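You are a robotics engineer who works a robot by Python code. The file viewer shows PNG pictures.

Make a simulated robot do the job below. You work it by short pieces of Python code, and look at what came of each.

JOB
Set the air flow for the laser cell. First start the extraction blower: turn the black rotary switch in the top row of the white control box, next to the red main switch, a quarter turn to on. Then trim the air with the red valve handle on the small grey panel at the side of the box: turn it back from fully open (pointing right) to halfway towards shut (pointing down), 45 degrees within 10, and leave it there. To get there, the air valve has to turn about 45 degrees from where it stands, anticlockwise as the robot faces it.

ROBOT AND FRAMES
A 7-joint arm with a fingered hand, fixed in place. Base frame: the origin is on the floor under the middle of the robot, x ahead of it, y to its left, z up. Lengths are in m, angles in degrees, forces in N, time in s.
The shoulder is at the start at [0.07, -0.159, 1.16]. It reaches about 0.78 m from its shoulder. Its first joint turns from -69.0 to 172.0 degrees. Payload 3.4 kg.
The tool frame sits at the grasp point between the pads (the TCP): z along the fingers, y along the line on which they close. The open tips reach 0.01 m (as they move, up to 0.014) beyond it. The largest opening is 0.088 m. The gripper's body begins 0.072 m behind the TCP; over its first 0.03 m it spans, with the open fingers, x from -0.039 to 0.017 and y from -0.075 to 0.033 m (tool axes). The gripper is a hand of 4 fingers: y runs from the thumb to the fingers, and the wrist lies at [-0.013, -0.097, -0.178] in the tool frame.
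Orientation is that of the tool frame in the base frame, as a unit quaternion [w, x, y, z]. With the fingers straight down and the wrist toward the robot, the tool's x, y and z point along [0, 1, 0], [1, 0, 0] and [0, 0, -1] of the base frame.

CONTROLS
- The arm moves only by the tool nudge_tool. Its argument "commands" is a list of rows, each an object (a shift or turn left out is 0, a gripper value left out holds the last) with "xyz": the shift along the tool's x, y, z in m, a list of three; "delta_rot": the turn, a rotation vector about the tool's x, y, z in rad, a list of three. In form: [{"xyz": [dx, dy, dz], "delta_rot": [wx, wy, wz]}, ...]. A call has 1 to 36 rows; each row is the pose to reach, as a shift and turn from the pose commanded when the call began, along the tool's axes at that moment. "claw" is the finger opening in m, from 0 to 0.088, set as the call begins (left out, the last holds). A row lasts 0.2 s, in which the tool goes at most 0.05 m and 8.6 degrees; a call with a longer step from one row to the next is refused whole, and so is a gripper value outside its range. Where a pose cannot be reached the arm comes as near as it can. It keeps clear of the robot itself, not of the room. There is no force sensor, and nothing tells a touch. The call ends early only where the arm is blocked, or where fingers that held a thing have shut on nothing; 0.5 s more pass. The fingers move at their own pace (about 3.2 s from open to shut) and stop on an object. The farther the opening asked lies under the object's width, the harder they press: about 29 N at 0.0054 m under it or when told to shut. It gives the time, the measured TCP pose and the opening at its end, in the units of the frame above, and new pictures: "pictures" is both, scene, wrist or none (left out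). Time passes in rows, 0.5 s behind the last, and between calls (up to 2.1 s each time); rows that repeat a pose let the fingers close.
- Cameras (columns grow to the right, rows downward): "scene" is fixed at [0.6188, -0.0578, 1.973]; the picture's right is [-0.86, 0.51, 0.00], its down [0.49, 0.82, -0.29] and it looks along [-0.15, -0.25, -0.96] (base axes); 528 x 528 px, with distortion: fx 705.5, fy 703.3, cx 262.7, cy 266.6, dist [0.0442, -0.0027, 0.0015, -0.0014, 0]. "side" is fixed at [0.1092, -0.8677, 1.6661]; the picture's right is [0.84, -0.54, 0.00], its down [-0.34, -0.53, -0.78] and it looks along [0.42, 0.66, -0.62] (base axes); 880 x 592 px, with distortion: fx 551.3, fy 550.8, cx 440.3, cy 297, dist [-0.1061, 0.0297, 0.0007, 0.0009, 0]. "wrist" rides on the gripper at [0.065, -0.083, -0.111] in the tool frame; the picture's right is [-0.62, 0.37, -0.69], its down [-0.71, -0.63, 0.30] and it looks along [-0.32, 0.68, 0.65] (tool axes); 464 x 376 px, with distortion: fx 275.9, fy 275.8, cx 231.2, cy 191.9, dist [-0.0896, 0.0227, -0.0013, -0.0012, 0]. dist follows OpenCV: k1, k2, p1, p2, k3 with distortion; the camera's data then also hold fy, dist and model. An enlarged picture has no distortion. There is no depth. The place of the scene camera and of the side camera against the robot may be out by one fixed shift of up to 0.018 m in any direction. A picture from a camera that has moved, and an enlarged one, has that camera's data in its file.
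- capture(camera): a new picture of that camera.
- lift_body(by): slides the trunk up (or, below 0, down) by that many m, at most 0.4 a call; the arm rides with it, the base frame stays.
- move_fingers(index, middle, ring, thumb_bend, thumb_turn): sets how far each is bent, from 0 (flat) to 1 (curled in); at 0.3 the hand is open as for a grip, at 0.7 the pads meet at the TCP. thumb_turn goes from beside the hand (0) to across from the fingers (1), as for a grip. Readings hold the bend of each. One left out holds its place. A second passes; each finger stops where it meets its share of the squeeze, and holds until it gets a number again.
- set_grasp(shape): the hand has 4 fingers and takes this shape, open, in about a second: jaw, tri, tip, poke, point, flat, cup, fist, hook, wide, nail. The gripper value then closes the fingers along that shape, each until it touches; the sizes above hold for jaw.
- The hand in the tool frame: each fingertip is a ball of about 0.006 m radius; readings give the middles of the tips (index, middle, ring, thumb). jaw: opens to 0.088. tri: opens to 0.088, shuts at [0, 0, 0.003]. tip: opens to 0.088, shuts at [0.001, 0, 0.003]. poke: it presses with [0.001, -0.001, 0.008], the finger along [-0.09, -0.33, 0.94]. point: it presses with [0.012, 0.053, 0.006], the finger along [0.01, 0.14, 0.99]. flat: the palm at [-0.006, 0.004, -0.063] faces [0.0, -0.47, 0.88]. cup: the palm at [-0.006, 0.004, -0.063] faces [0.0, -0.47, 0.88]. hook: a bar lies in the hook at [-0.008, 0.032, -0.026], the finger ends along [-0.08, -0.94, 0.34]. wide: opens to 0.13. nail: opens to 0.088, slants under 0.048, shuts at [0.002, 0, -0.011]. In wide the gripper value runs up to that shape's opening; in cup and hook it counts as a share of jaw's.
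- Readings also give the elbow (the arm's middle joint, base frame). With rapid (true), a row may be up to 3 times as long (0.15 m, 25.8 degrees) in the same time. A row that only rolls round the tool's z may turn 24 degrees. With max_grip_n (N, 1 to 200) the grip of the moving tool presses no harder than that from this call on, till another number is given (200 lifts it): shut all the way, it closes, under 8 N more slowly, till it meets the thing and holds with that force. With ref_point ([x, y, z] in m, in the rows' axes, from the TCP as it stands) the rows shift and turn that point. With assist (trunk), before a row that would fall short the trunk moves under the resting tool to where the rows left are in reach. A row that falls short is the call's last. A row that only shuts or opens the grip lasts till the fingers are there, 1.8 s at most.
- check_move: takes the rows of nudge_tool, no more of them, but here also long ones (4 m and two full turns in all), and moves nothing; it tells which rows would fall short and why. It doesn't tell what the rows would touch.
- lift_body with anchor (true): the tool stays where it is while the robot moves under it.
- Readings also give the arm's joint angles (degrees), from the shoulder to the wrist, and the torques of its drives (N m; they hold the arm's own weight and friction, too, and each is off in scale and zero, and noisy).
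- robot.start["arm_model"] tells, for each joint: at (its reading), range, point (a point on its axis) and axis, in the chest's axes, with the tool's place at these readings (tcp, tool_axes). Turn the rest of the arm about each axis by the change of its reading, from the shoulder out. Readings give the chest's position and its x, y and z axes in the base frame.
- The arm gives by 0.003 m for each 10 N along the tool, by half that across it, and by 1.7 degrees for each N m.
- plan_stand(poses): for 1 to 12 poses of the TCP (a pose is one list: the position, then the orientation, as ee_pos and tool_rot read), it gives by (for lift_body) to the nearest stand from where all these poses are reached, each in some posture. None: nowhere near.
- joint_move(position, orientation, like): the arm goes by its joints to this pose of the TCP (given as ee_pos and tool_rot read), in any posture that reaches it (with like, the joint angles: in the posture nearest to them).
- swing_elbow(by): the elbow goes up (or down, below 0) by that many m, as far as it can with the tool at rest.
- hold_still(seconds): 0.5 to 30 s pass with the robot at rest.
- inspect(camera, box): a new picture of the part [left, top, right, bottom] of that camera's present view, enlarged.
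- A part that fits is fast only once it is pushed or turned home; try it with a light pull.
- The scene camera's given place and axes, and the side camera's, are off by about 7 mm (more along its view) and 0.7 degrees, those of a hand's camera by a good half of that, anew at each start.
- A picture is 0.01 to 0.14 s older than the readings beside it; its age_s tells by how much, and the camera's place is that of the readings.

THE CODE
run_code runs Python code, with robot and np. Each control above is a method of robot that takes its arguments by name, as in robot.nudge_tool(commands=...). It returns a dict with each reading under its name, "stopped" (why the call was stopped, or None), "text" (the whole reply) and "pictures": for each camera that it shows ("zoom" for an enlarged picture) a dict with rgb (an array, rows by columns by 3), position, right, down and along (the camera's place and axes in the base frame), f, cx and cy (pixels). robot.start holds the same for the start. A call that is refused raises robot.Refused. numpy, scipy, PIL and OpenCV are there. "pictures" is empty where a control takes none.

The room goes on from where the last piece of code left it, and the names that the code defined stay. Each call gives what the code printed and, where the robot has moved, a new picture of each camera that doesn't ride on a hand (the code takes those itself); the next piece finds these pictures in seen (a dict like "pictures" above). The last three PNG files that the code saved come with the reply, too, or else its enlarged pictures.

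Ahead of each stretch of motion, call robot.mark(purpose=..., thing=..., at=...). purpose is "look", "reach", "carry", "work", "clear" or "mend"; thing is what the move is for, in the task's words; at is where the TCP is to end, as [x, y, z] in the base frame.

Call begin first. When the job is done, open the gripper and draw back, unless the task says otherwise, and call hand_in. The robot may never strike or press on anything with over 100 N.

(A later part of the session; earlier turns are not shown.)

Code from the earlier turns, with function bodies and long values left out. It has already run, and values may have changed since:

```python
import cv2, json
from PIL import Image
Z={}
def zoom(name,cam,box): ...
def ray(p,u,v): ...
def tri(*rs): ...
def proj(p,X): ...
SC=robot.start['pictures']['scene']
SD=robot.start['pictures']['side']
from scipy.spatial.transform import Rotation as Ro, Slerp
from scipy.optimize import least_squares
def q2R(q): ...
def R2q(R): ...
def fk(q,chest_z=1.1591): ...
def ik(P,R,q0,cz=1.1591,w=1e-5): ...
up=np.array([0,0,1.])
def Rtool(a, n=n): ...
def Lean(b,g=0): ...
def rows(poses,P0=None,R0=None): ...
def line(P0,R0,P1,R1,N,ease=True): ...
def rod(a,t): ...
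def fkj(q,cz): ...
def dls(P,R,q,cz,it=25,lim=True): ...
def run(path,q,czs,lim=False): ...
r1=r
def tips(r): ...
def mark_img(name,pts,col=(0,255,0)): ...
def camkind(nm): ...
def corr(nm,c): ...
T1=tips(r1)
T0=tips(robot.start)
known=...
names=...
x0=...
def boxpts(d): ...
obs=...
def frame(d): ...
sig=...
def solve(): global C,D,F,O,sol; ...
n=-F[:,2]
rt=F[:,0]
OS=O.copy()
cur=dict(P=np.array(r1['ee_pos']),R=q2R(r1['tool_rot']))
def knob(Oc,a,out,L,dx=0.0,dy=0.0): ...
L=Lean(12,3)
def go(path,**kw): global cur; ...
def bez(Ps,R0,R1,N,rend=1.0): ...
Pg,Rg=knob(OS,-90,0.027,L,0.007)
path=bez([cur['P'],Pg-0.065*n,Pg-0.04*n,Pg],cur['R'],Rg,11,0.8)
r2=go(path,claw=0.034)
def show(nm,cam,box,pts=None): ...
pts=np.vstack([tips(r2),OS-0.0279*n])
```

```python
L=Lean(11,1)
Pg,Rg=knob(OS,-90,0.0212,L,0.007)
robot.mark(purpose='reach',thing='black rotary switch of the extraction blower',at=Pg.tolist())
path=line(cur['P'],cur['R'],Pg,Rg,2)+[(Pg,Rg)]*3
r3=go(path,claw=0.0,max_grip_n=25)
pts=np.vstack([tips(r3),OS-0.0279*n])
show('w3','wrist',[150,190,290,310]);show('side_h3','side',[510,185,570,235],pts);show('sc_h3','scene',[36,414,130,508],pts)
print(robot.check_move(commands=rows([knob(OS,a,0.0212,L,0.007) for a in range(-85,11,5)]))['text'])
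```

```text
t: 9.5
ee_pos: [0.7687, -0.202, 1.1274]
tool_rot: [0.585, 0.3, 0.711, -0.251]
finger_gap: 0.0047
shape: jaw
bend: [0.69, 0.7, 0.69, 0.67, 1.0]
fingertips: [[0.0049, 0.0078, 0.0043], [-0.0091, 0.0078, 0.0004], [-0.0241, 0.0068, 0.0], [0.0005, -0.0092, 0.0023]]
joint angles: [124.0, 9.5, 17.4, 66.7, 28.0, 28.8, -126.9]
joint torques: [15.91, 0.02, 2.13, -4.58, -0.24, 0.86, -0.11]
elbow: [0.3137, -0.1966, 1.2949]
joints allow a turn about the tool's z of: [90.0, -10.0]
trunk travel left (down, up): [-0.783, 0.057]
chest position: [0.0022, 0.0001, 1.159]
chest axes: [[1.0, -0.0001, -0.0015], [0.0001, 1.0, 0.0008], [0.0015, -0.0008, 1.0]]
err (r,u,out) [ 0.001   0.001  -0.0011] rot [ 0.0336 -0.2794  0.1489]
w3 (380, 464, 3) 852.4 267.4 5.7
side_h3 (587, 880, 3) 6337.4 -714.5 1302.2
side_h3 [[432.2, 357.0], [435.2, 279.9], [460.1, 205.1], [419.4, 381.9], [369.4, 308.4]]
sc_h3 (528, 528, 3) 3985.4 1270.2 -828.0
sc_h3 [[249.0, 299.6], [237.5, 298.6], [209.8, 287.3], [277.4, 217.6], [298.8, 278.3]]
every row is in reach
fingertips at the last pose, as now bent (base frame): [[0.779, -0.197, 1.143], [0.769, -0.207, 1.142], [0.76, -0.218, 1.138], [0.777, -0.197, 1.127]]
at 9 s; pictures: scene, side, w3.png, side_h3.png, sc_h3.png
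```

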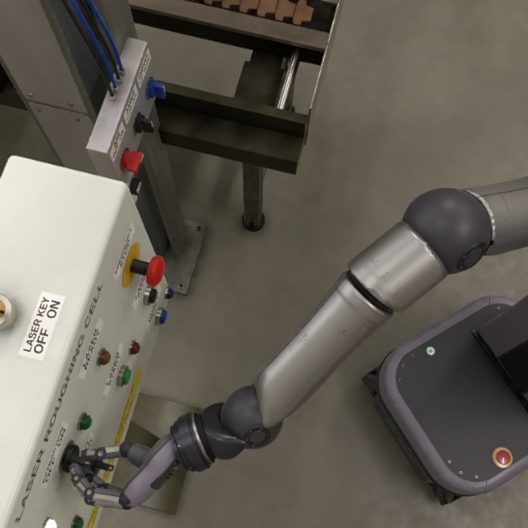

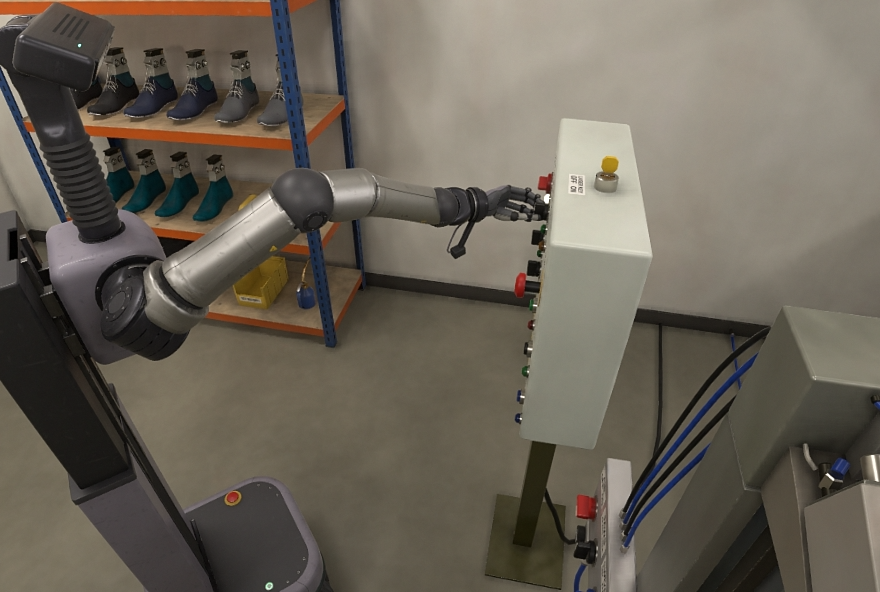

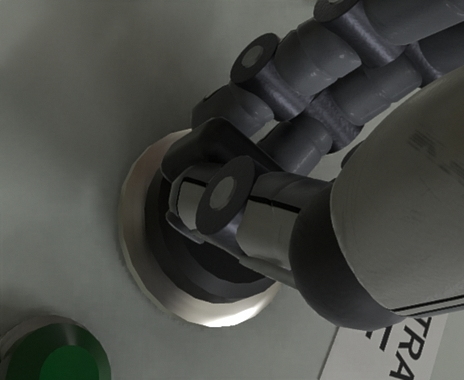

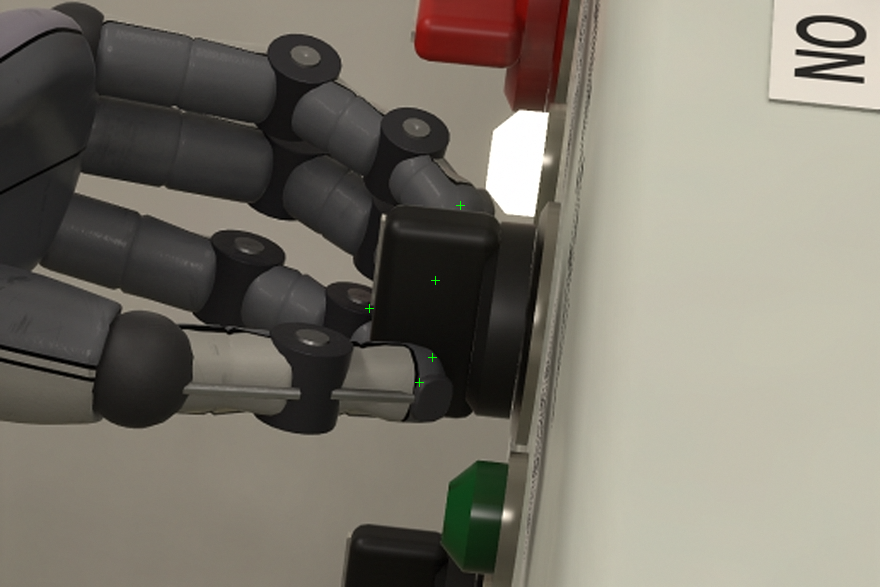

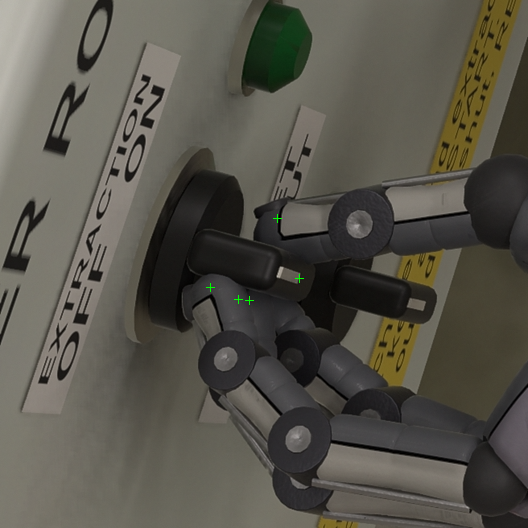

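```python
def ease(s): return 0.4*s+0.6*(3*s*s-2*s**3)
N=16
path=[knob(OS,-90+91*ease(k/N),0.0212,L,0.007) for k in range(1,N+1)]
robot.mark(purpose='work',thing='black rotary switch of the extraction blower',at=path[-1][0].tolist())
r4=go(path)
pts=np.vstack([tips(r4),OS-0.0279*n])
show('w4','wrist',[150,190,290,310]);show('side_h4','side',[510,185,570,235],pts);show('sc_h4','scene',[36,414,130,508],pts)
```

```text
t: 13.2
ee_pos: [0.7737, -0.1967, 1.1361]
tool_rot: [0.619, 0.628, 0.333, 0.334]
finger_gap: 0.0045
shape: jaw
bend: [0.69, 0.7, 0.69, 0.67, 1.0]
fingertips: [[0.005, 0.0061, 0.0044], [-0.0081, 0.0078, 0.002], [-0.0241, 0.007, 0.0014], [-0.0002, -0.0085, 0.0016]]
joint angles: [90.0, 8.3, 47.8, 35.5, -12.0, 78.0, -48.8]
joint torques: [14.21, 0.97, 2.88, -2.85, 0.21, 0.89, -0.06]
elbow: [0.3485, -0.1797, 1.1401]
joints allow a turn about the tool's z of: [10.0, -180.0]
trunk travel left (down, up): [-0.783, 0.057]
chest position: [0.0017, -0.001, 1.1609]
chest axes: [[1.0, 0.0001, -0.002], [-0.0001, 1.0, 0.0002], [0.002, -0.0002, 1.0]]
err (r,u,out) [ 0.0007  0.0026 -0.0009] rot [0.3088 0.0492 0.5167]
w4 (380, 464, 3) 852.4 267.4 5.7
side_h4 (587, 880, 3) 6337.4 -714.5 1302.2
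side_h4 [[447.3, 233.5], [444.1, 264.1], [452.3, 318.2], [423.3, 325.8], [369.4, 308.4]]
sc_h4 (528, 528, 3) 3985.4 1270.2 -828.0
sc_h4 [[217.5, 322.2], [236.5, 254.8], [251.5, 173.6], [252.6, 299.8], [298.8, 278.3]]
at 13 s; pictures: scene, side, w4.png, side_h4.png, sc_h4.png
```

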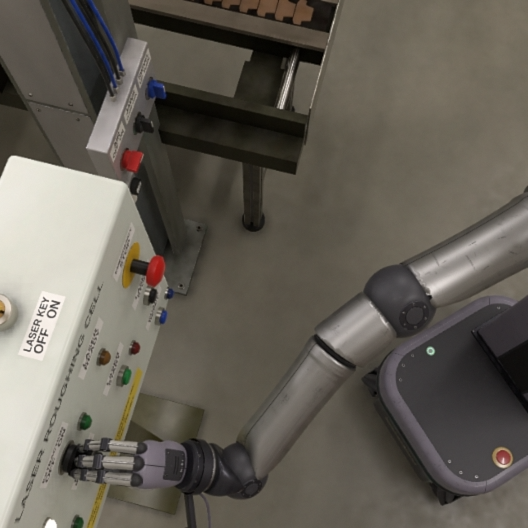

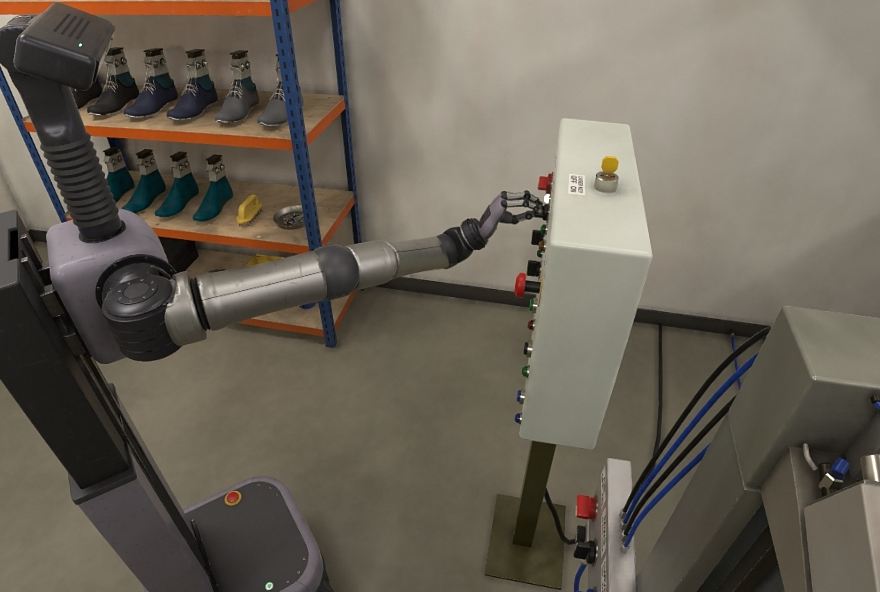

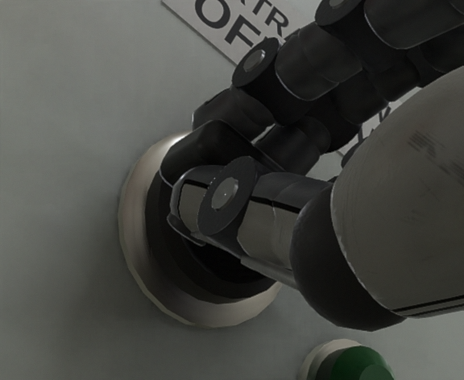

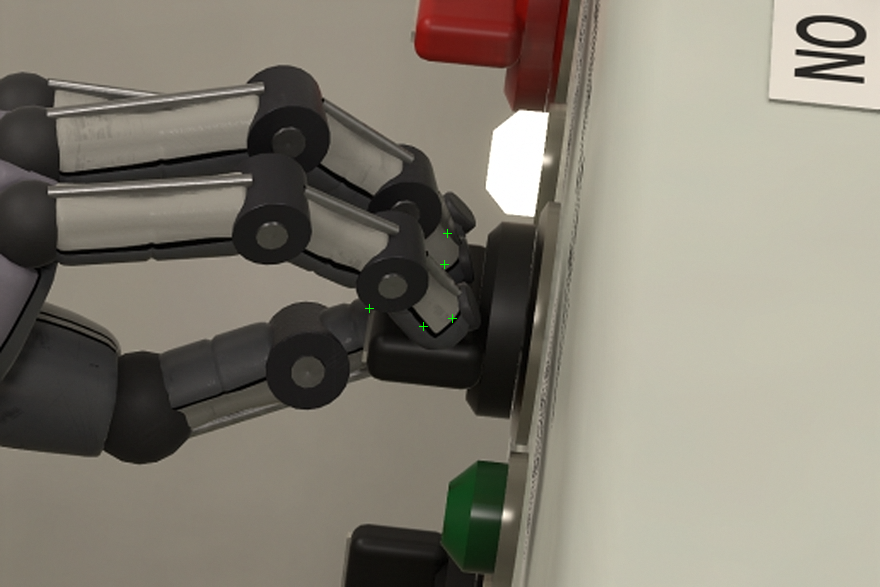

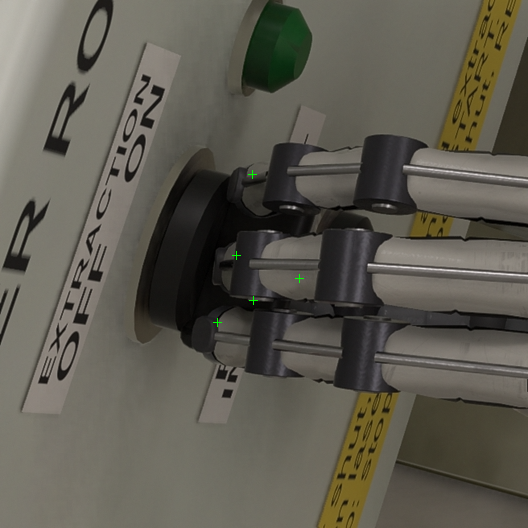

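```python
Pb=cur['P']-0.06*n
path=[(cur['P'],cur['R'])]*2+line(cur['P'],cur['R'],Pb,cur['R'],5)
robot.mark(purpose='clear',thing='black rotary switch of the extraction blower',at=Pb.tolist())
r5=go(path,claw=0.034)
show('w5','wrist',[60,200,280,376]);show('side_h5','side',[510,185,570,235]);show('sc_h5','scene',[36,414,130,508])
```

```text
t: 16.7
ee_pos: [0.7325, -0.1541, 1.1333]
tool_rot: [0.617, 0.631, 0.332, 0.333]
finger_gap: 0.035
shape: jaw
bend: [0.54, 0.55, 0.54, 0.53, 1.0]
fingertips: [[0.0052, 0.0224, 0.0028], [-0.0086, 0.0229, 0.0038], [-0.0232, 0.0241, 0.0], [-0.0002, -0.0237, 0.0019]]
joint angles: [95.3, 12.8, 50.6, 58.0, -13.1, 92.5, -55.5]
joint torques: [14.29, -0.35, 4.06, -1.98, -0.41, 0.15, -0.03]
elbow: [0.347, -0.1978, 1.1696]
joints allow a turn about the tool's z of: [40.0, -140.0]
trunk travel left (down, up): [-0.783, 0.057]
chest position: [0.0014, -0.0014, 1.1619]
chest axes: [[1.0, 0.0, -0.0012], [0.0, 1.0, 0.0008], [0.0012, -0.0008, 1.0]]
err (r,u,out) [-0.0005 -0.0002 -0.0016] rot [-0.0797 -0.1302  0.399 ]
w5 (380, 464, 3) 547.2 362.4 -13.7
side_h5 (587, 880, 3) 6337.4 -714.5 1302.2
sc_h5 (528, 528, 3) 3985.4 1270.2 -828.0
at 17 s; pictures: scene, side, w5.png, side_h5.png, sc_h5.png
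```

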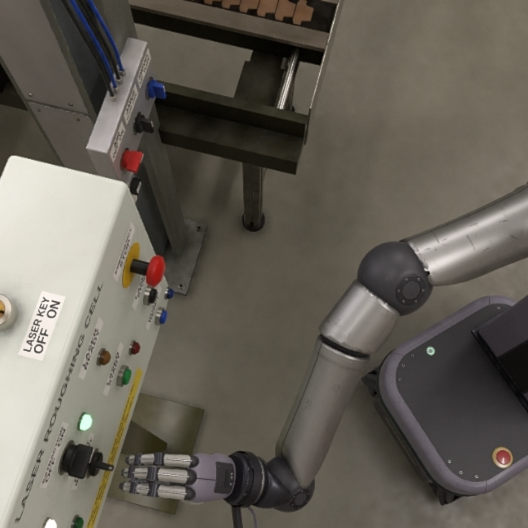

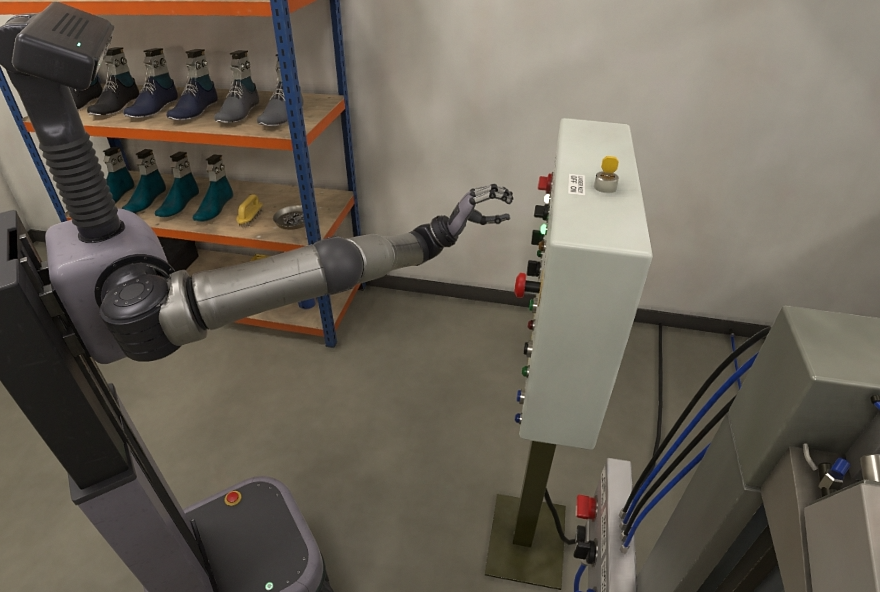

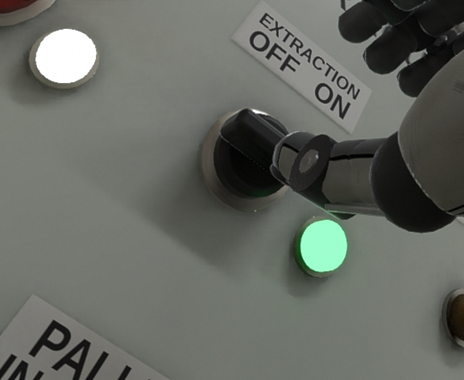

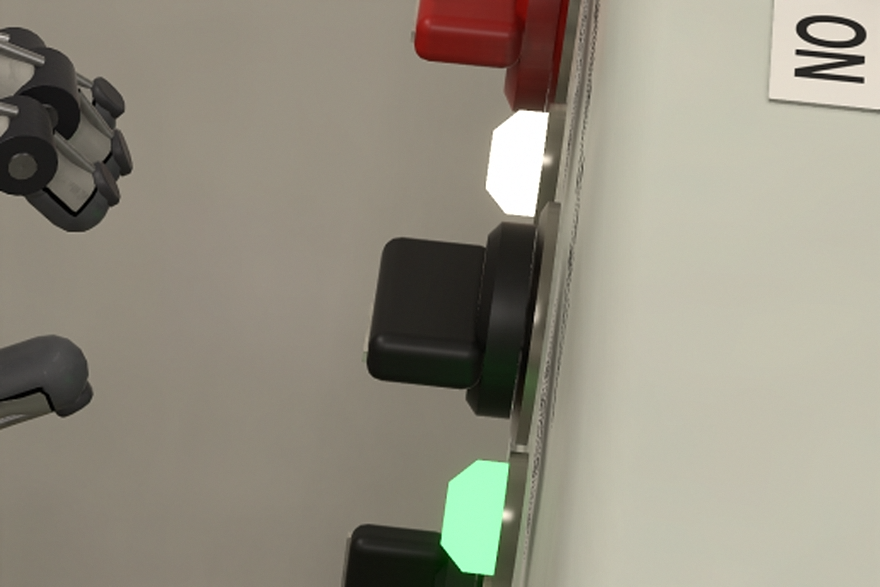

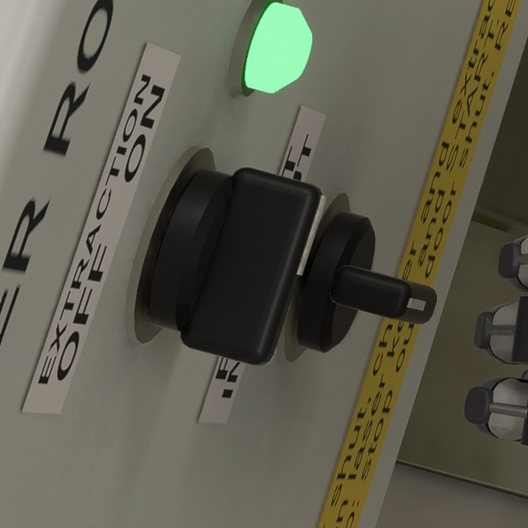

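```python
def cray(nm,u,v): return ray(corr(nm,C),u,v)
def inbox(X): return F.T@(X-OS)
print('estop',inbox(tri(cray('SC',163,271),cray('SD',515,285))[0]))
print('gauge',inbox(tri(cray('sc_v',311,457),cray('side_v',340,345))[0]))
print('jaws',inbox(tri(cray('sc_v',376,113),cray('side_v',340,377))[0]))
print('blue btn',inbox(tri(cray('SC',165,317),cray('SD',517,397))[0]))
OV=OS+F@np.array([D['vr']-0.0013,D['vu'],D['vh']-0.0279]);print('OV',OV,inbox(OV))
qn=np.array(r5['joint angles'])
for dz in [-0.2,-0.26]:
  for b,g in [(0,5),(8,5),(0,10)]:
    Lv=Lean(b,g);P0=cur['P']+[0,0,dz]
    Pp,Rp=knob(OV,0,0.11,Lv,0.003)
    path=bez([P0,P0+0.2*rt,Pp-0.13*n-0.03*rt,Pp],cur['R'],Rp,16)
    p2=path+line(Pp,Rp,*knob(OV,0,0.02,Lv,0.003),4)+[knob(OV,a,0.02,Lv,0.003) for a in range(-10,-51,-10)]+[knob(OV,-45,o,Lv,0.003) for o in (0.07,0.12,0.17)]
    Q,E,EL=run(p2,qn,1.16+dz)
    print('==',dz,b,g,Q.min(0).round(0),Q.max(0).round(0),E.max())
    for i in [4,7,9,11,13,15,19,24,27]:print(i,inbox(p2[i][0]),Q[i].round(0),EL[i])
```

```text
estop [0.2416 0.0007 0.0407]
gauge [ 0.469  -0.312  -0.1121]
jaws [ 0.543  -0.2004 -0.0957]
blue btn [ 0.2406 -0.2606  0.0123]
OV [ 0.5386 -0.639   0.9147] [ 0.4733 -0.2188 -0.1243]
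== -0.2 0 5 [ 96.  16. -55.  63. -62.  57. -69.] [179. 114.  50. 122. -13. 110. -28.] 7.342333970699957e-05
4 [ 0.1254 -0.2021  0.084 ] [106.  36.  44.  94. -18. 107. -56.] [ 0.304  -0.3069  1.0081]
7 [ 0.2514 -0.2071  0.0847] [118.  57.  31. 115. -29. 109. -57.] [ 0.2252 -0.3861  1.0156]
9 [ 0.3368 -0.2115  0.0773] [134.  78.  17. 122. -42. 100. -60.] [ 0.1364 -0.4302  0.9861]
11 [ 0.4107 -0.2158  0.0557] [137. 110.  27. 120. -60.  72. -68.] [ 0.0305 -0.4249  0.8805]
13 [ 0.4566 -0.2183  0.0177] [135. 114.  34. 112. -62.  63. -62.] [ 0.0174 -0.4209  0.8752]
15 [ 0.4703 -0.2188 -0.0143] [137. 110.  32. 104. -61.  61. -57.] [ 0.0331 -0.4267  0.8854]
19 [ 0.4703 -0.2188 -0.1043] [130.  75.  12.  77. -39.  74. -28.] [ 0.1489 -0.4265  0.9902]
24 [ 0.4714 -0.2211 -0.1043] [156.  69. -21.  78. -60.  57. -50.] [ 0.1309 -0.4232  1.0323]
27 [ 0.4712 -0.2209  0.0457] [179.  53. -55. 119. -50.  83. -58.] [ 0.0883 -0.3944  1.1118]
== -0.2 8 5 [ 97.  16. -59.  63. -69.  50. -65.] [185. 117.  50. 122. -14. 107. -20.] 8.267221390018722e-05
4 [ 0.1254 -0.2021  0.084 ] [107.  37.  43.  95. -20. 106. -55.] [ 0.3008 -0.3113  1.0096]
7 [ 0.2514 -0.2071  0.0847] [120.  60.  29. 116. -32. 106. -55.] [ 0.2145 -0.3932  1.0153]
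9 [ 0.3368 -0.2115  0.0773] [141.  87.  12. 122. -50.  90. -60.] [ 0.1062 -0.4371  0.9608]
11 [ 0.4107 -0.2158  0.0557] [134. 115.  33. 120. -65.  62. -62.] [ 0.0117 -0.4184  0.8712]
13 [ 0.4566 -0.2183  0.0177] [132. 117.  39. 111. -69.  53. -52.] [ 0.0022 -0.4157  0.8701]
15 [ 0.4703 -0.2188 -0.0143] [134. 113.  37. 103. -69.  52. -47.] [ 0.0186 -0.4225  0.8796]
19 [ 0.4703 -0.2188 -0.1043] [133.  79.  12.  75. -51.  67. -20.] [ 0.1322 -0.4318  0.98  ]
24 [ 0.4714 -0.2211 -0.1043] [163.  69. -26.  77. -69.  50. -39.] [ 0.1202 -0.4236  1.0385]
27 [ 0.4712 -0.2209  0.0457] [185.  50. -59. 119. -56.  75. -49.] [ 0.0711 -0.3888  1.1212]
== -0.2 0 10 [  96.   16.    9.   63.  -74.   23. -114.] [154. 129.  54. 124. -13. 109. -36.] 6.588589410532272e-05
4 [ 0.1254 -0.2021  0.084 ] [107.  37.  44.  95. -17. 106. -56.] [ 0.3026 -0.3086  1.0095]
7 [ 0.2514 -0.2071  0.0847] [119.  59.  32. 116. -27. 107. -58.] [ 0.2202 -0.3894  1.0161]
9 [ 0.3368 -0.2115  0.0773] [135.  82.  18. 124. -41.  96. -63.] [ 0.1243 -0.4336  0.9768]
11 [ 0.4107 -0.2158  0.0557] [136. 112.  31. 123. -54.  69. -72.] [ 0.0249 -0.4232  0.878 ]
13 [ 0.4566 -0.2183  0.0177] [134. 115.  38. 115. -55.  59. -68.] [ 0.0111 -0.4185  0.8721]
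15 [ 0.4703 -0.2188 -0.0143] [136. 112.  36. 107. -54.  56. -64.] [ 0.0256 -0.4244  0.8814]
19 [ 0.4703 -0.2188 -0.1043] [137.  81.  14.  81. -41.  65. -36.] [ 0.1249 -0.4334  0.9786]
24 [ 0.4714 -0.2211 -0.1043] [148. 100.  27.  81. -74.  26. -78.] [ 0.0728 -0.4361  0.9173]
27 [ 0.4712 -0.2209  0.0457] [ 126.  129.   54.  122.  -52.   27. -114.] [-0.0466 -0.3906  0.8535]
== -0.26 0 5 [  96.   16.   17.   63.  -89.   14. -114.] [153. 127.  65. 126. -13. 108. -42.] 9.217137880279357e-05
4 [ 0.1257 -0.255   0.084 ] [108.  36.  44.  95. -18. 106. -57.] [ 0.3021 -0.3085  0.952 ]
7 [ 0.2517 -0.2441  0.0847] [122.  59.  31. 117. -28. 107. -59.] [ 0.2146 -0.3912  0.9632]
9 [ 0.3369 -0.2344  0.0772] [143.  85.  17. 125. -43.  91. -69.] [ 0.1102 -0.4364  0.9086]
11 [ 0.4106 -0.2253  0.0558] [141. 114.  35. 124. -53.  64. -78.] [ 0.026  -0.4201  0.8081]
13 [ 0.4566 -0.2198  0.0178] [140. 117.  42. 116. -54.  53. -74.] [ 0.0156 -0.4162  0.8029]
15 [ 0.4703 -0.2188 -0.0143] [142. 113.  41. 108. -54.  51. -69.] [ 0.0294 -0.4225  0.8135]
19 [ 0.4703 -0.2188 -0.1043] [146.  86.  18.  81. -47.  60. -42.] [ 0.1098 -0.4364  0.9104]
24 [ 0.4714 -0.2211 -0.1043] [148. 101.  37.  81. -89.  17. -66.] [ 0.071  -0.4363  0.8587]
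27 [ 0.4712 -0.2209  0.0457] [ 123.  127.   65.  122.  -46.   21. -114.] [-0.0457 -0.3984  0.8113]
== -0.26 8 5 [  97.   16.   17.   63. -123.  -22.  -74.] [160. 140.  58. 126. -14. 106. -32.] 7.975296604810854e-05
4 [ 0.1257 -0.255   0.084 ] [108.  37.  43.  96. -19. 105. -55.] [ 0.2989 -0.3129  0.9535]
7 [ 0.2517 -0.2441  0.0847] [125.  62.  29. 118. -32. 103. -58.] [ 0.203  -0.3984  0.9615]
9 [ 0.3369 -0.2344  0.0772] [148.  97.  17. 125. -51.  78. -71.] [ 0.079  -0.4367  0.8629]
11 [ 0.4106 -0.2253  0.0558] [139. 118.  39. 124. -56.  53. -72.] [ 0.0096 -0.4132  0.7984]
13 [ 0.4566 -0.2198  0.0178] [138. 120.  46. 115. -59.  43. -65.] [ 0.0023 -0.4103  0.796 ]
15 [ 0.4703 -0.2188 -0.0143] [140. 117.  45. 107. -61.  40. -60.] [ 0.017  -0.4173  0.805 ]
19 [ 0.4703 -0.2188 -0.1043] [148.  92.  21.  80. -60.  49. -34.] [ 0.0942 -0.4381  0.8888]
24 [ 0.4714 -0.2211 -0.1043] [ 137.   99.   50.   79. -116.   11.  -32.] [ 0.0676 -0.4378  0.8709]
27 [ 0.4712 -0.2209  0.0457] [ 158.  140.   58.  121. -123.  -22.  -49.] [ 0.01   -0.3577  0.7116]
== -0.26 0 10 [  97.   16.   20.   63.  -61.   17. -128.] [148. 125.  67. 127. -13. 107. -52.] 7.160679880410697e-05
4 [ 0.1257 -0.255   0.084 ] [108.  37.  44.  96. -17. 106. -57.] [ 0.3007 -0.3102  0.9534]
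7 [ 0.2517 -0.2441  0.0847] [123.  61.  32. 118. -26. 105. -61.] [ 0.2097 -0.3942  0.9629]
9 [ 0.3369 -0.2344  0.0772] [143.  89.  20. 126. -40.  88. -72.] [ 0.1019 -0.4376  0.8984]
11 [ 0.4106 -0.2253  0.0558] [141. 115.  37. 126. -46.  62. -83.] [ 0.024  -0.4197  0.8079]
13 [ 0.4566 -0.2198  0.0178] [140. 118.  45. 118. -45.  52. -81.] [ 0.0133 -0.4156  0.8024]
15 [ 0.4703 -0.2188 -0.0143] [141. 114.  44. 110. -45.  49. -78.] [ 0.0264 -0.4217  0.8126]
19 [ 0.4703 -0.2188 -0.1043] [147.  91.  25.  84. -44.  52. -52.] [ 0.0969 -0.438   0.8939]
24 [ 0.4714 -0.2211 -0.1043] [144. 100.  41.  84. -60.  17. -93.] [ 0.0705 -0.4371  0.8643]
27 [ 0.4712 -0.2209  0.0457] [ 121.  125.   67.  125.  -30.   27. -128.] [-0.0432 -0.4029  0.8207]
at 17 s; pictures: none, as the robot has not moved
```

```python
dz=-0.2;Lv=Lean(0,3);P0=cur['P']+[0,0,dz]
Pp,Rp=knob(OV,0,0.065,Lv,-0.002)
mk=lambda P0:bez([P0,P0+0.24*rt,Pp-0.17*n-0.0*rt,Pp],cur['R'],Rp,18)
path=mk(P0)
p2=path+line(Pp,Rp,*knob(OV,0,0.02,Lv,-0.002),2)+[knob(OV,a,0.02,Lv,-0.002) for a in range(-8,-57,-8)]+[knob(OV,-45,o,Lv,-0.002) for o in (0.06,0.1,0.14)]
t=robot.check_move(commands=rows(p2,P0=P0))['text'];print(t)
print([inbox(p[0]).round(3).tolist() for p in path])
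if t.startswith('every row'):
    robot.mark(purpose='reach',thing='red air valve handle',at=Pp.tolist())
    rl=robot.lift_body(by=dz);print(rl['text'])
    print(np.array(rl['ee_pos'])-P0)
    if rl['stopped'] is None and np.linalg.norm(np.array(rl['ee_pos'])-P0)<0.006:
        cur['P']=P0
        r6=go(path)
        pts=np.vstack([tips(r6),OV-0.0279*n])
        show('w6','wrist',[100,180,310,376],pts);show('side_h6','side',[530,470,620,540],pts);show('sc_h6','scene',[105,125,185,205],pts)
```

```text
every row is in reach
fingertips at the last pose, as now bent (base frame): [[0.454, -0.532, 1.131], [0.447, -0.539, 1.141], [0.439, -0.543, 1.152], [0.426, -0.555, 1.102]]
[[0.006, -0.2, 0.081], [0.025, -0.2, 0.081], [0.05, -0.2, 0.082], [0.079, -0.201, 0.082], [0.113, -0.201, 0.083], [0.15, -0.202, 0.083], [0.189, -0.203, 0.083], [0.229, -0.205, 0.082], [0.271, -0.207, 0.08], [0.312, -0.209, 0.076], [0.352, -0.211, 0.069], [0.39, -0.213, 0.058], [0.423, -0.215, 0.042], [0.448, -0.217, 0.021], [0.464, -0.218, -0.004], [0.472, -0.219, -0.028], [0.475, -0.219, -0.047], [0.475, -0.219, -0.059]]
t: 19.6
ee_pos: [0.7328, -0.1565, 0.9349]
tool_rot: [0.618, 0.63, 0.332, 0.333]
finger_gap: 0.035
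shape: jaw
bend: [0.54, 0.55, 0.54, 0.53, 1.0]
fingertips: [[0.0052, 0.0224, 0.0028], [-0.0086, 0.0229, 0.0038], [-0.0232, 0.0241, 0.0], [-0.0002, -0.0237, 0.0019]]
joint angles: [95.2, 12.9, 50.6, 58.0, -13.2, 92.5, -55.4]
joint torques: [14.32, -0.58, 4.21, -1.97, -0.42, 0.26, -0.05]
elbow: [0.35, -0.1996, 0.9672]
trunk travel left (down, up): [-0.583, 0.257]
chest position: [0.0014, -0.0014, 0.9616]
chest axes: [[1.0, 0.0, -0.0011], [0.0, 1.0, 0.0008], [0.0011, -0.0008, 1.0]]
[ 0.0018 -0.0032  0.0014]
t: 24.2
ee_pos: [0.4904, -0.5958, 0.9181]
tool_rot: [0.636, 0.669, 0.279, 0.264]
finger_gap: 0.0348
shape: jaw
bend: [0.54, 0.55, 0.54, 0.53, 1.0]
fingertips: [[0.0052, 0.0224, 0.0028], [-0.0105, 0.0223, 0.003], [-0.0232, 0.0241, 0.0], [-0.0002, -0.0237, 0.0019]]
joint angles: [136.6, 95.8, 24.3, 90.8, -56.9, 67.1, -44.6]
joint torques: [5.07, -8.53, 6.86, 0.89, -0.31, 0.29, -0.11]
elbow: [0.0779, -0.4386, 0.9288]
joints allow a turn about the tool's z of: [310.0, -160.0]
trunk travel left (down, up): [-0.583, 0.257]
chest position: [0.0009, -0.0014, 0.9602]
chest axes: [[1.0, 0.0, -0.0001], [0.0, 1.0, 0.002], [0.0001, -0.002, 1.0]]
err (r,u,out) [ 0.0013  0.0034 -0.0004] rot [ 0.0634 -0.0416  0.0949]
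w6 (380, 464, 3) 506.1 283.0 22.0
w6 [[276.3, 65.7], [303.7, 97.1], [333.1, 115.7], [226.8, 191.9], [187.3, 139.6]]
side_h6 (587, 880, 3) 4297.5 -634.8 -1366.4
side_h6 [[290.3, 175.3], [287.7, 251.8], [269.9, 306.1], [239.2, 330.2], [447.7, 292.7]]
sc_h6 (528, 528, 3) 4649.5 1037.4 934.6
sc_h6 [[342.5, 241.0], [360.6, 185.4], [385.9, 139.6], [384.9, 306.8], [233.5, 250.6]]
at 24 s; pictures: scene, side, w6.png, side_h6.png, sc_h6.png
```

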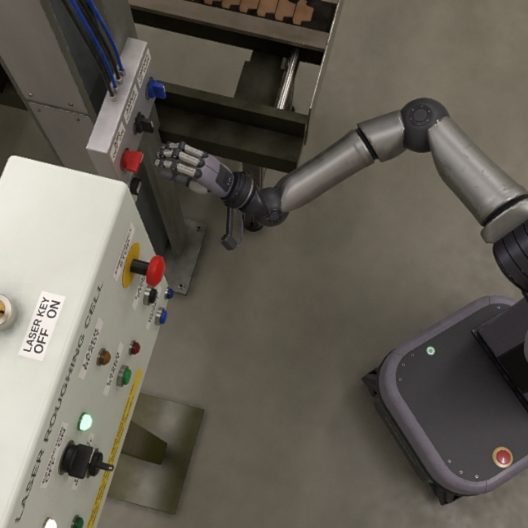

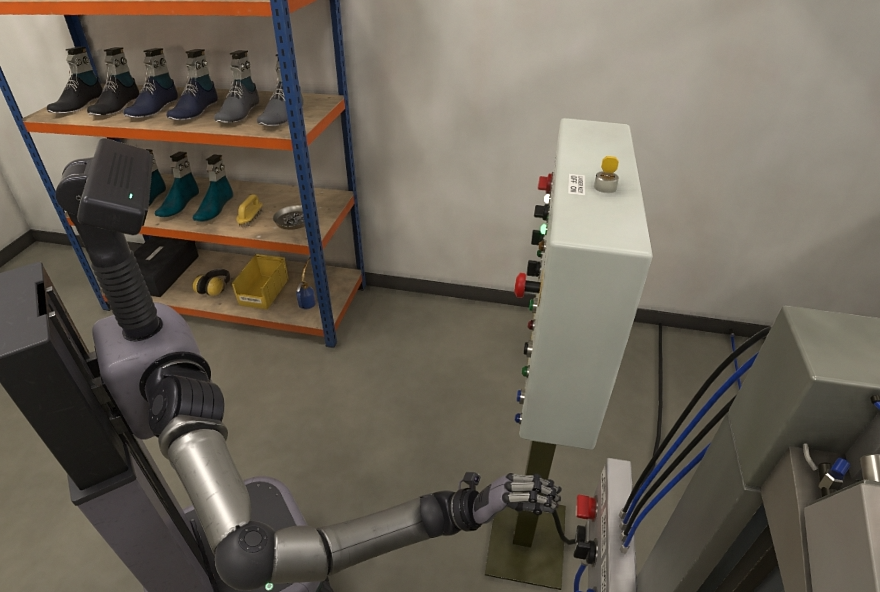

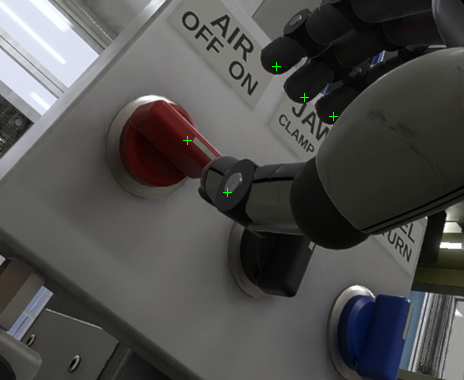

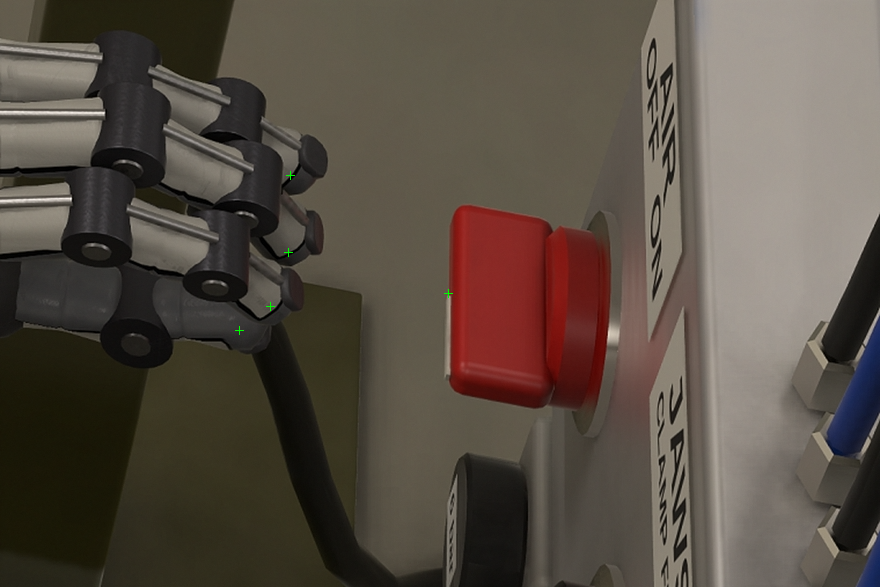

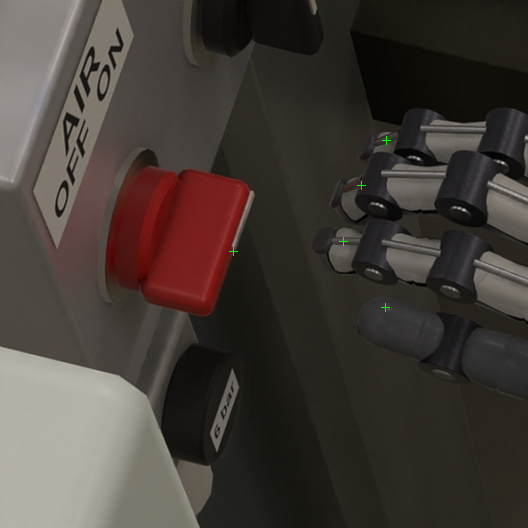

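```python
show('w6b','wrist',[130,165,250,290])
known+= [('side_h6',tips(r6)[3],(245,328),5),('side_h6',tips(r6)[2],(272,297),6),('sc_h6',tips(r6)[3],(383,322),4)]
obs+=[('w6','v0',(195.5,139.5),1.5)]
solve()
print(F.T@(O+F@np.array([D['vr']-0.0013,D['vu'],D['vh']])-np.array(r6['ee_pos'])))
```

```text
w6b (380, 464, 3) 821.4 357.6 80.9
cost 27.61059043147794 [-0.3 -0.4 -0.5  2.4  1.  -0.6 -0.1  0.2  0.4 -0.5  1.   0.5  0.  -0.8
 -1.6  0.2 -0.9 -1.1  0.  -0.7  0.2]
{'ox': (0.7838, 0.0005), 'oy': (-0.216, 0.0005), 'oz': (1.1336, 0.001), 'yaw': (-0.7828, 0.0033), 'h': (0.0281, 0.0003), 'm0': (0.0014, 0.001), 'm1': (0.0173, 0.0011), 'pu': (-0.1348, 0.0008), 'pw': (0.0351, 0.0002), 'pt': (-0.0715, 0.0011), 'pb': (-0.097, 0.0012), 'ew': (0.0352, 0.0002), 'et': (0.0621, 0.0016), 'eb': (0.0373, 0.0011), 'ph': (0.0279, 0.0004), 'pm0': (0.002, 0.5), 'pm1': (0.0176, 0.0012), 'gr': (0.044, 0.0003), 'gu': (-0.0112, 0.001), 'gh': (0.0112, 0.0005), 'mr': (-0.096, 0.0008), 'mu': (0.0009, 0.0011), 'mh': (0.028, 0.0008), 'vr': (0.4759, 0.0008), 'vu': (-0.217, 0.0012), 'vh': (-0.0963, 0.0015), 'vm': (0.0158, 0.0005), 'cr': (0.4417, 0.0011), 'cu': (-0.1345, 0.0018), 'ch': (-0.1252, 0.0016), 'cb': (-0.1583, 0.0016), 'br': (0.2991, 0.0017), 'bu': (0.118, 0.0024), 'bb': (-0.1389, 0.002)} -44.84993830343087
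w1_sw g [-0.7938  2.0148]
sc_sw2 g [-0.6885  3.1174]
SD bf [-1.5192 -1.4287]
[-0.0016 -0.0015 -0.0364]
at 24 s; pictures: w6b.png
```

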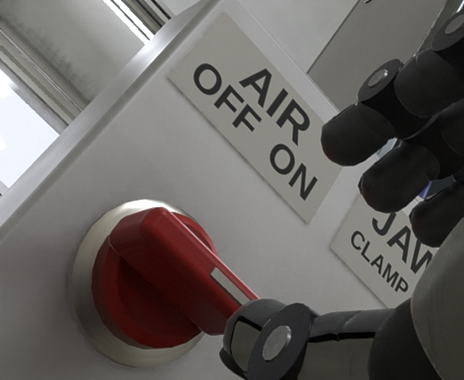

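```python
n=-F[:,2];rt=F[:,0]
OVc=cur['P']+F@np.array([-0.0016,-0.0015,-0.0357-0.028])
OVm=O+F@np.array([D['vr']-0.0013,D['vu'],D['vh']])
Lv=Lean(0,0);DX=-0.001
Pg,Rg=knob(OVc,0,0.0205,Lv,DX,0.0005)
robot.mark(purpose='reach',thing='red air valve handle',at=Pg.tolist())
r7=go(line(cur['P'],cur['R'],Pg,Rg,5))
rel=(tips(r7)-OVm)@F;print(rel)
if r7['stopped'] is None and abs(rel[0,1]+rel[3,1])/2<0.0035 and -0.014<rel[3,2]<-0.006:
    r8=go([(Pg,Rg)],claw=0.0,max_grip_n=22)
    pts=np.vstack([tips(r8),OVm])
show('w8','wrist',[150,190,290,310]);show('side_h8','side',[545,475,620,535],pts);show('sc_h8','scene',[105,130,165,190],pts)
```

```text
t: 25.7
ee_pos: [0.5215, -0.6262, 0.9154]
tool_rot: [0.654, 0.652, 0.271, 0.27]
finger_gap: 0.0348
shape: jaw
bend: [0.54, 0.55, 0.54, 0.53, 1.0]
fingertips: [[0.0052, 0.0224, 0.0028], [-0.0105, 0.0223, 0.003], [-0.0232, 0.0241, 0.0], [-0.0002, -0.0237, 0.0019]]
joint angles: [122.2, 73.6, 16.6, 73.5, -41.0, 79.1, -25.0]
joint torques: [7.09, -7.19, 5.34, -1.77, -0.08, 0.51, -0.07]
elbow: [0.1581, -0.4249, 0.9843]
joints allow a turn about the tool's z of: [250.0, -360.0]
trunk travel left (down, up): [-0.583, 0.257]
chest position: [0.0004, -0.0018, 0.9603]
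chest axes: [[1.0, 0.0, -0.0005], [0.0, 1.0, 0.0021], [0.0005, -0.0021, 1.0]]
err (r,u,out) [ 0.0015  0.0017 -0.0007] rot [ 0.1186 -0.1473  0.1371]
[[-0.0041  0.0212 -0.0098]
 [ 0.0116  0.0211 -0.01  ]
 [ 0.0243  0.023  -0.0069]
 [ 0.0015 -0.0249 -0.009 ]]
t: 27.9
ee_pos: [0.5205, -0.6268, 0.9171]
tool_rot: [0.655, 0.652, 0.27, 0.27]
finger_gap: 0.0021
shape: jaw
bend: [0.68, 0.69, 0.71, 0.66, 1.0]
fingertips: [[0.0047, 0.006, 0.0037], [-0.0091, 0.0074, 0.0028], [-0.0227, 0.0003, 0.0012], [0.0, -0.0088, 0.0021]]
joint angles: [122.3, 73.6, 16.6, 73.5, -40.9, 79.1, -25.2]
joint torques: [7.04, -7.34, 4.95, -0.58, -0.4, 0.11, -0.08]
elbow: [0.1581, -0.4249, 0.9843]
joints allow a turn about the tool's z of: [250.0, -360.0]
trunk travel left (down, up): [-0.583, 0.257]
chest position: [-0.0001, -0.0019, 0.9603]
chest axes: [[1.0, -0.0001, 0.0001], [0.0001, 1.0, 0.0021], [-0.0001, -0.0021, 1.0]]
err (r,u,out) [ 0.0026  0.0034 -0.0004] rot [ 0.2245 -0.2532  0.0933]
w8 (380, 464, 3) 852.4 267.4 5.7
side_h8 (587, 880, 3) 5008.7 -881.9 -1641.2
side_h8 [[453.5, 268.8], [448.5, 341.7], [429.9, 442.9], [428.0, 342.7], [380.3, 291.5]]
sc_h8 (528, 528, 3) 6199.4 1382.5 1201.8
sc_h8 [[248.1, 273.4], [274.0, 207.3], [309.8, 164.3], [276.2, 288.9], [310.5, 290.7]]
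at 28 s; pictures: scene, side, w8.png, side_h8.png, sc_h8.png
```

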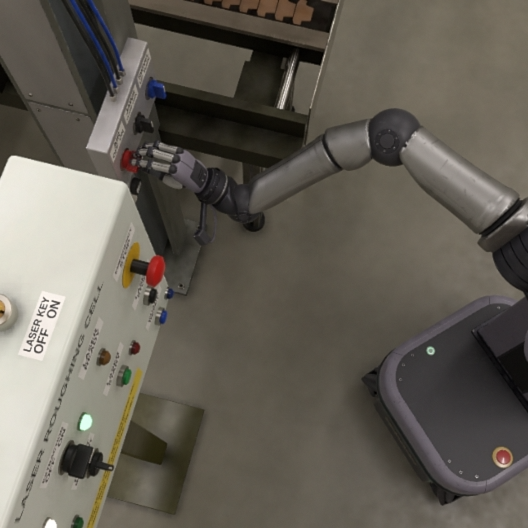

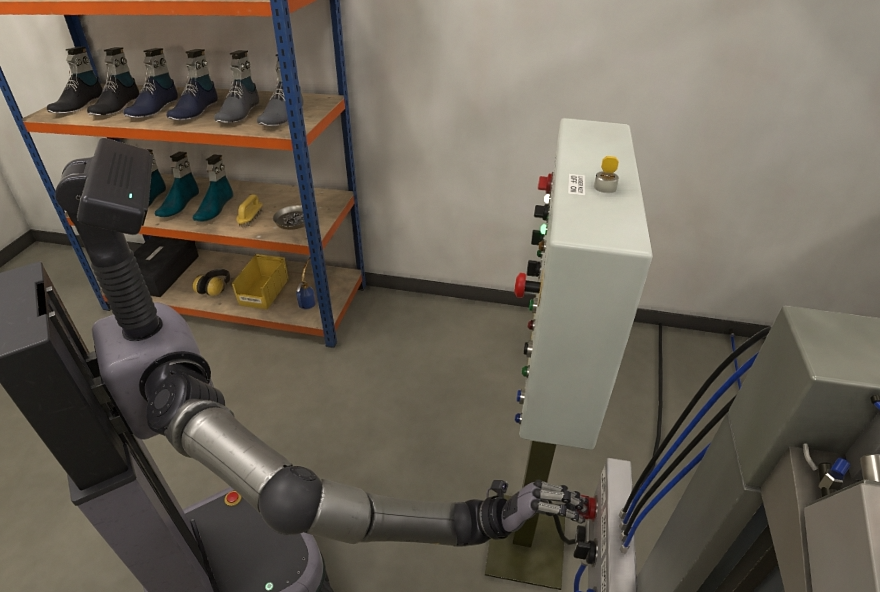

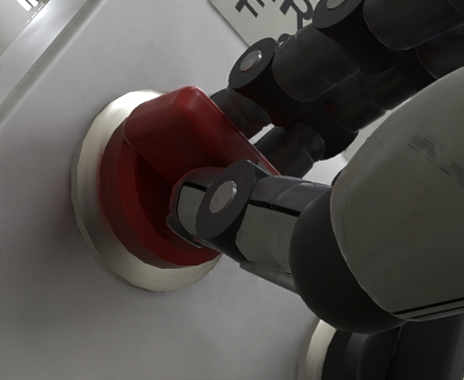

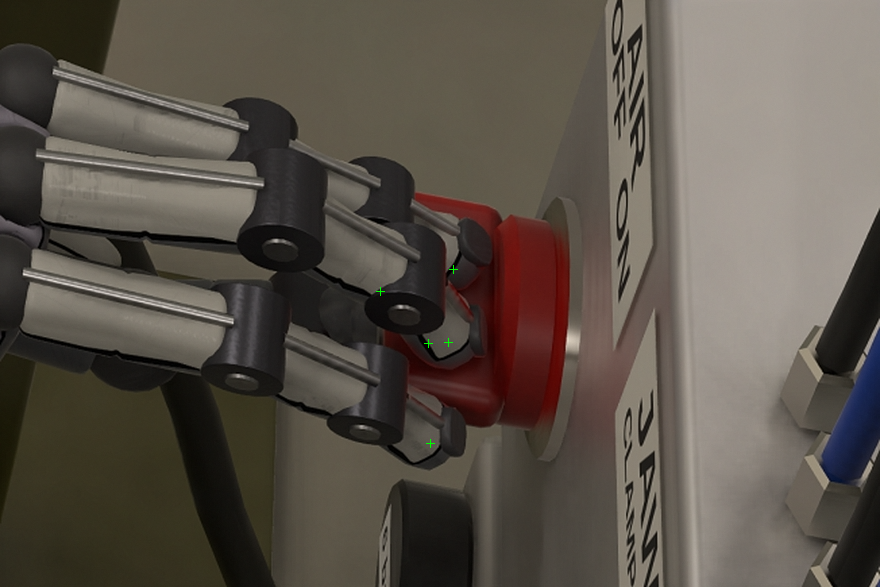

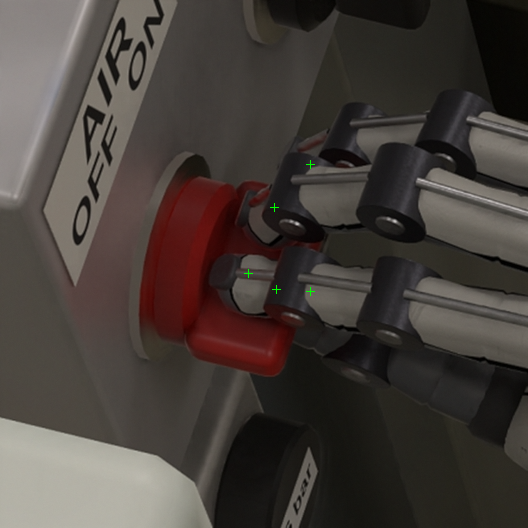

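```python
N=10
path=[knob(OVc,-45.5*ease(k/N),0.0205,Lv,DX,0.0005) for k in range(1,N+1)]
robot.mark(purpose='work',thing='red air valve handle',at=path[-1][0].tolist())
r9=go(path)
pts=np.vstack([tips(r9),OVm])
show('w9','wrist',[150,190,290,310]);show('side_h9','side',[545,475,620,535],pts);show('sc_h9','scene',[105,130,165,190],pts)
```

```text
t: 30.4
ee_pos: [0.5207, -0.6255, 0.9166]
tool_rot: [0.707, 0.498, 0.503, -0.002]
finger_gap: 0.0018
shape: jaw
bend: [0.68, 0.7, 0.72, 0.66, 1.0]
fingertips: [[0.0044, 0.0067, 0.004], [-0.0098, 0.0062, 0.0035], [-0.0235, 0.0, 0.0004], [0.0005, -0.0091, 0.0019]]
joint angles: [152.7, 71.0, -18.6, 74.6, -64.1, 62.5, -43.5]
joint torques: [5.56, -11.97, 4.5, -1.47, -0.23, 0.49, -0.09]
elbow: [0.134, -0.4264, 1.0195]
joints allow a turn about the tool's z of: [300.0, -320.0]
trunk travel left (down, up): [-0.583, 0.257]
chest position: [0.0001, -0.0021, 0.9603]
chest axes: [[1.0, 0.0, 0.0], [0.0, 1.0, 0.0024], [0.0, -0.0024, 1.0]]
err (r,u,out) [0.0022 0.0024 0.0004] rot [-0.0664 -0.026  -0.0517]
w9 (380, 464, 3) 852.4 267.4 5.7
side_h9 (587, 880, 3) 5008.7 -881.9 -1641.2
side_h9 [[445.5, 261.1], [452.3, 285.9], [437.6, 345.0], [422.9, 365.1], [380.3, 291.5]]
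sc_h9 (528, 528, 3) 6199.4 1382.5 1201.8
sc_h9 [[248.0, 305.4], [258.6, 234.5], [292.4, 159.8], [288.1, 263.3], [310.5, 290.7]]
at 30 s; pictures: scene, side, w9.png, side_h9.png, sc_h9.png
```

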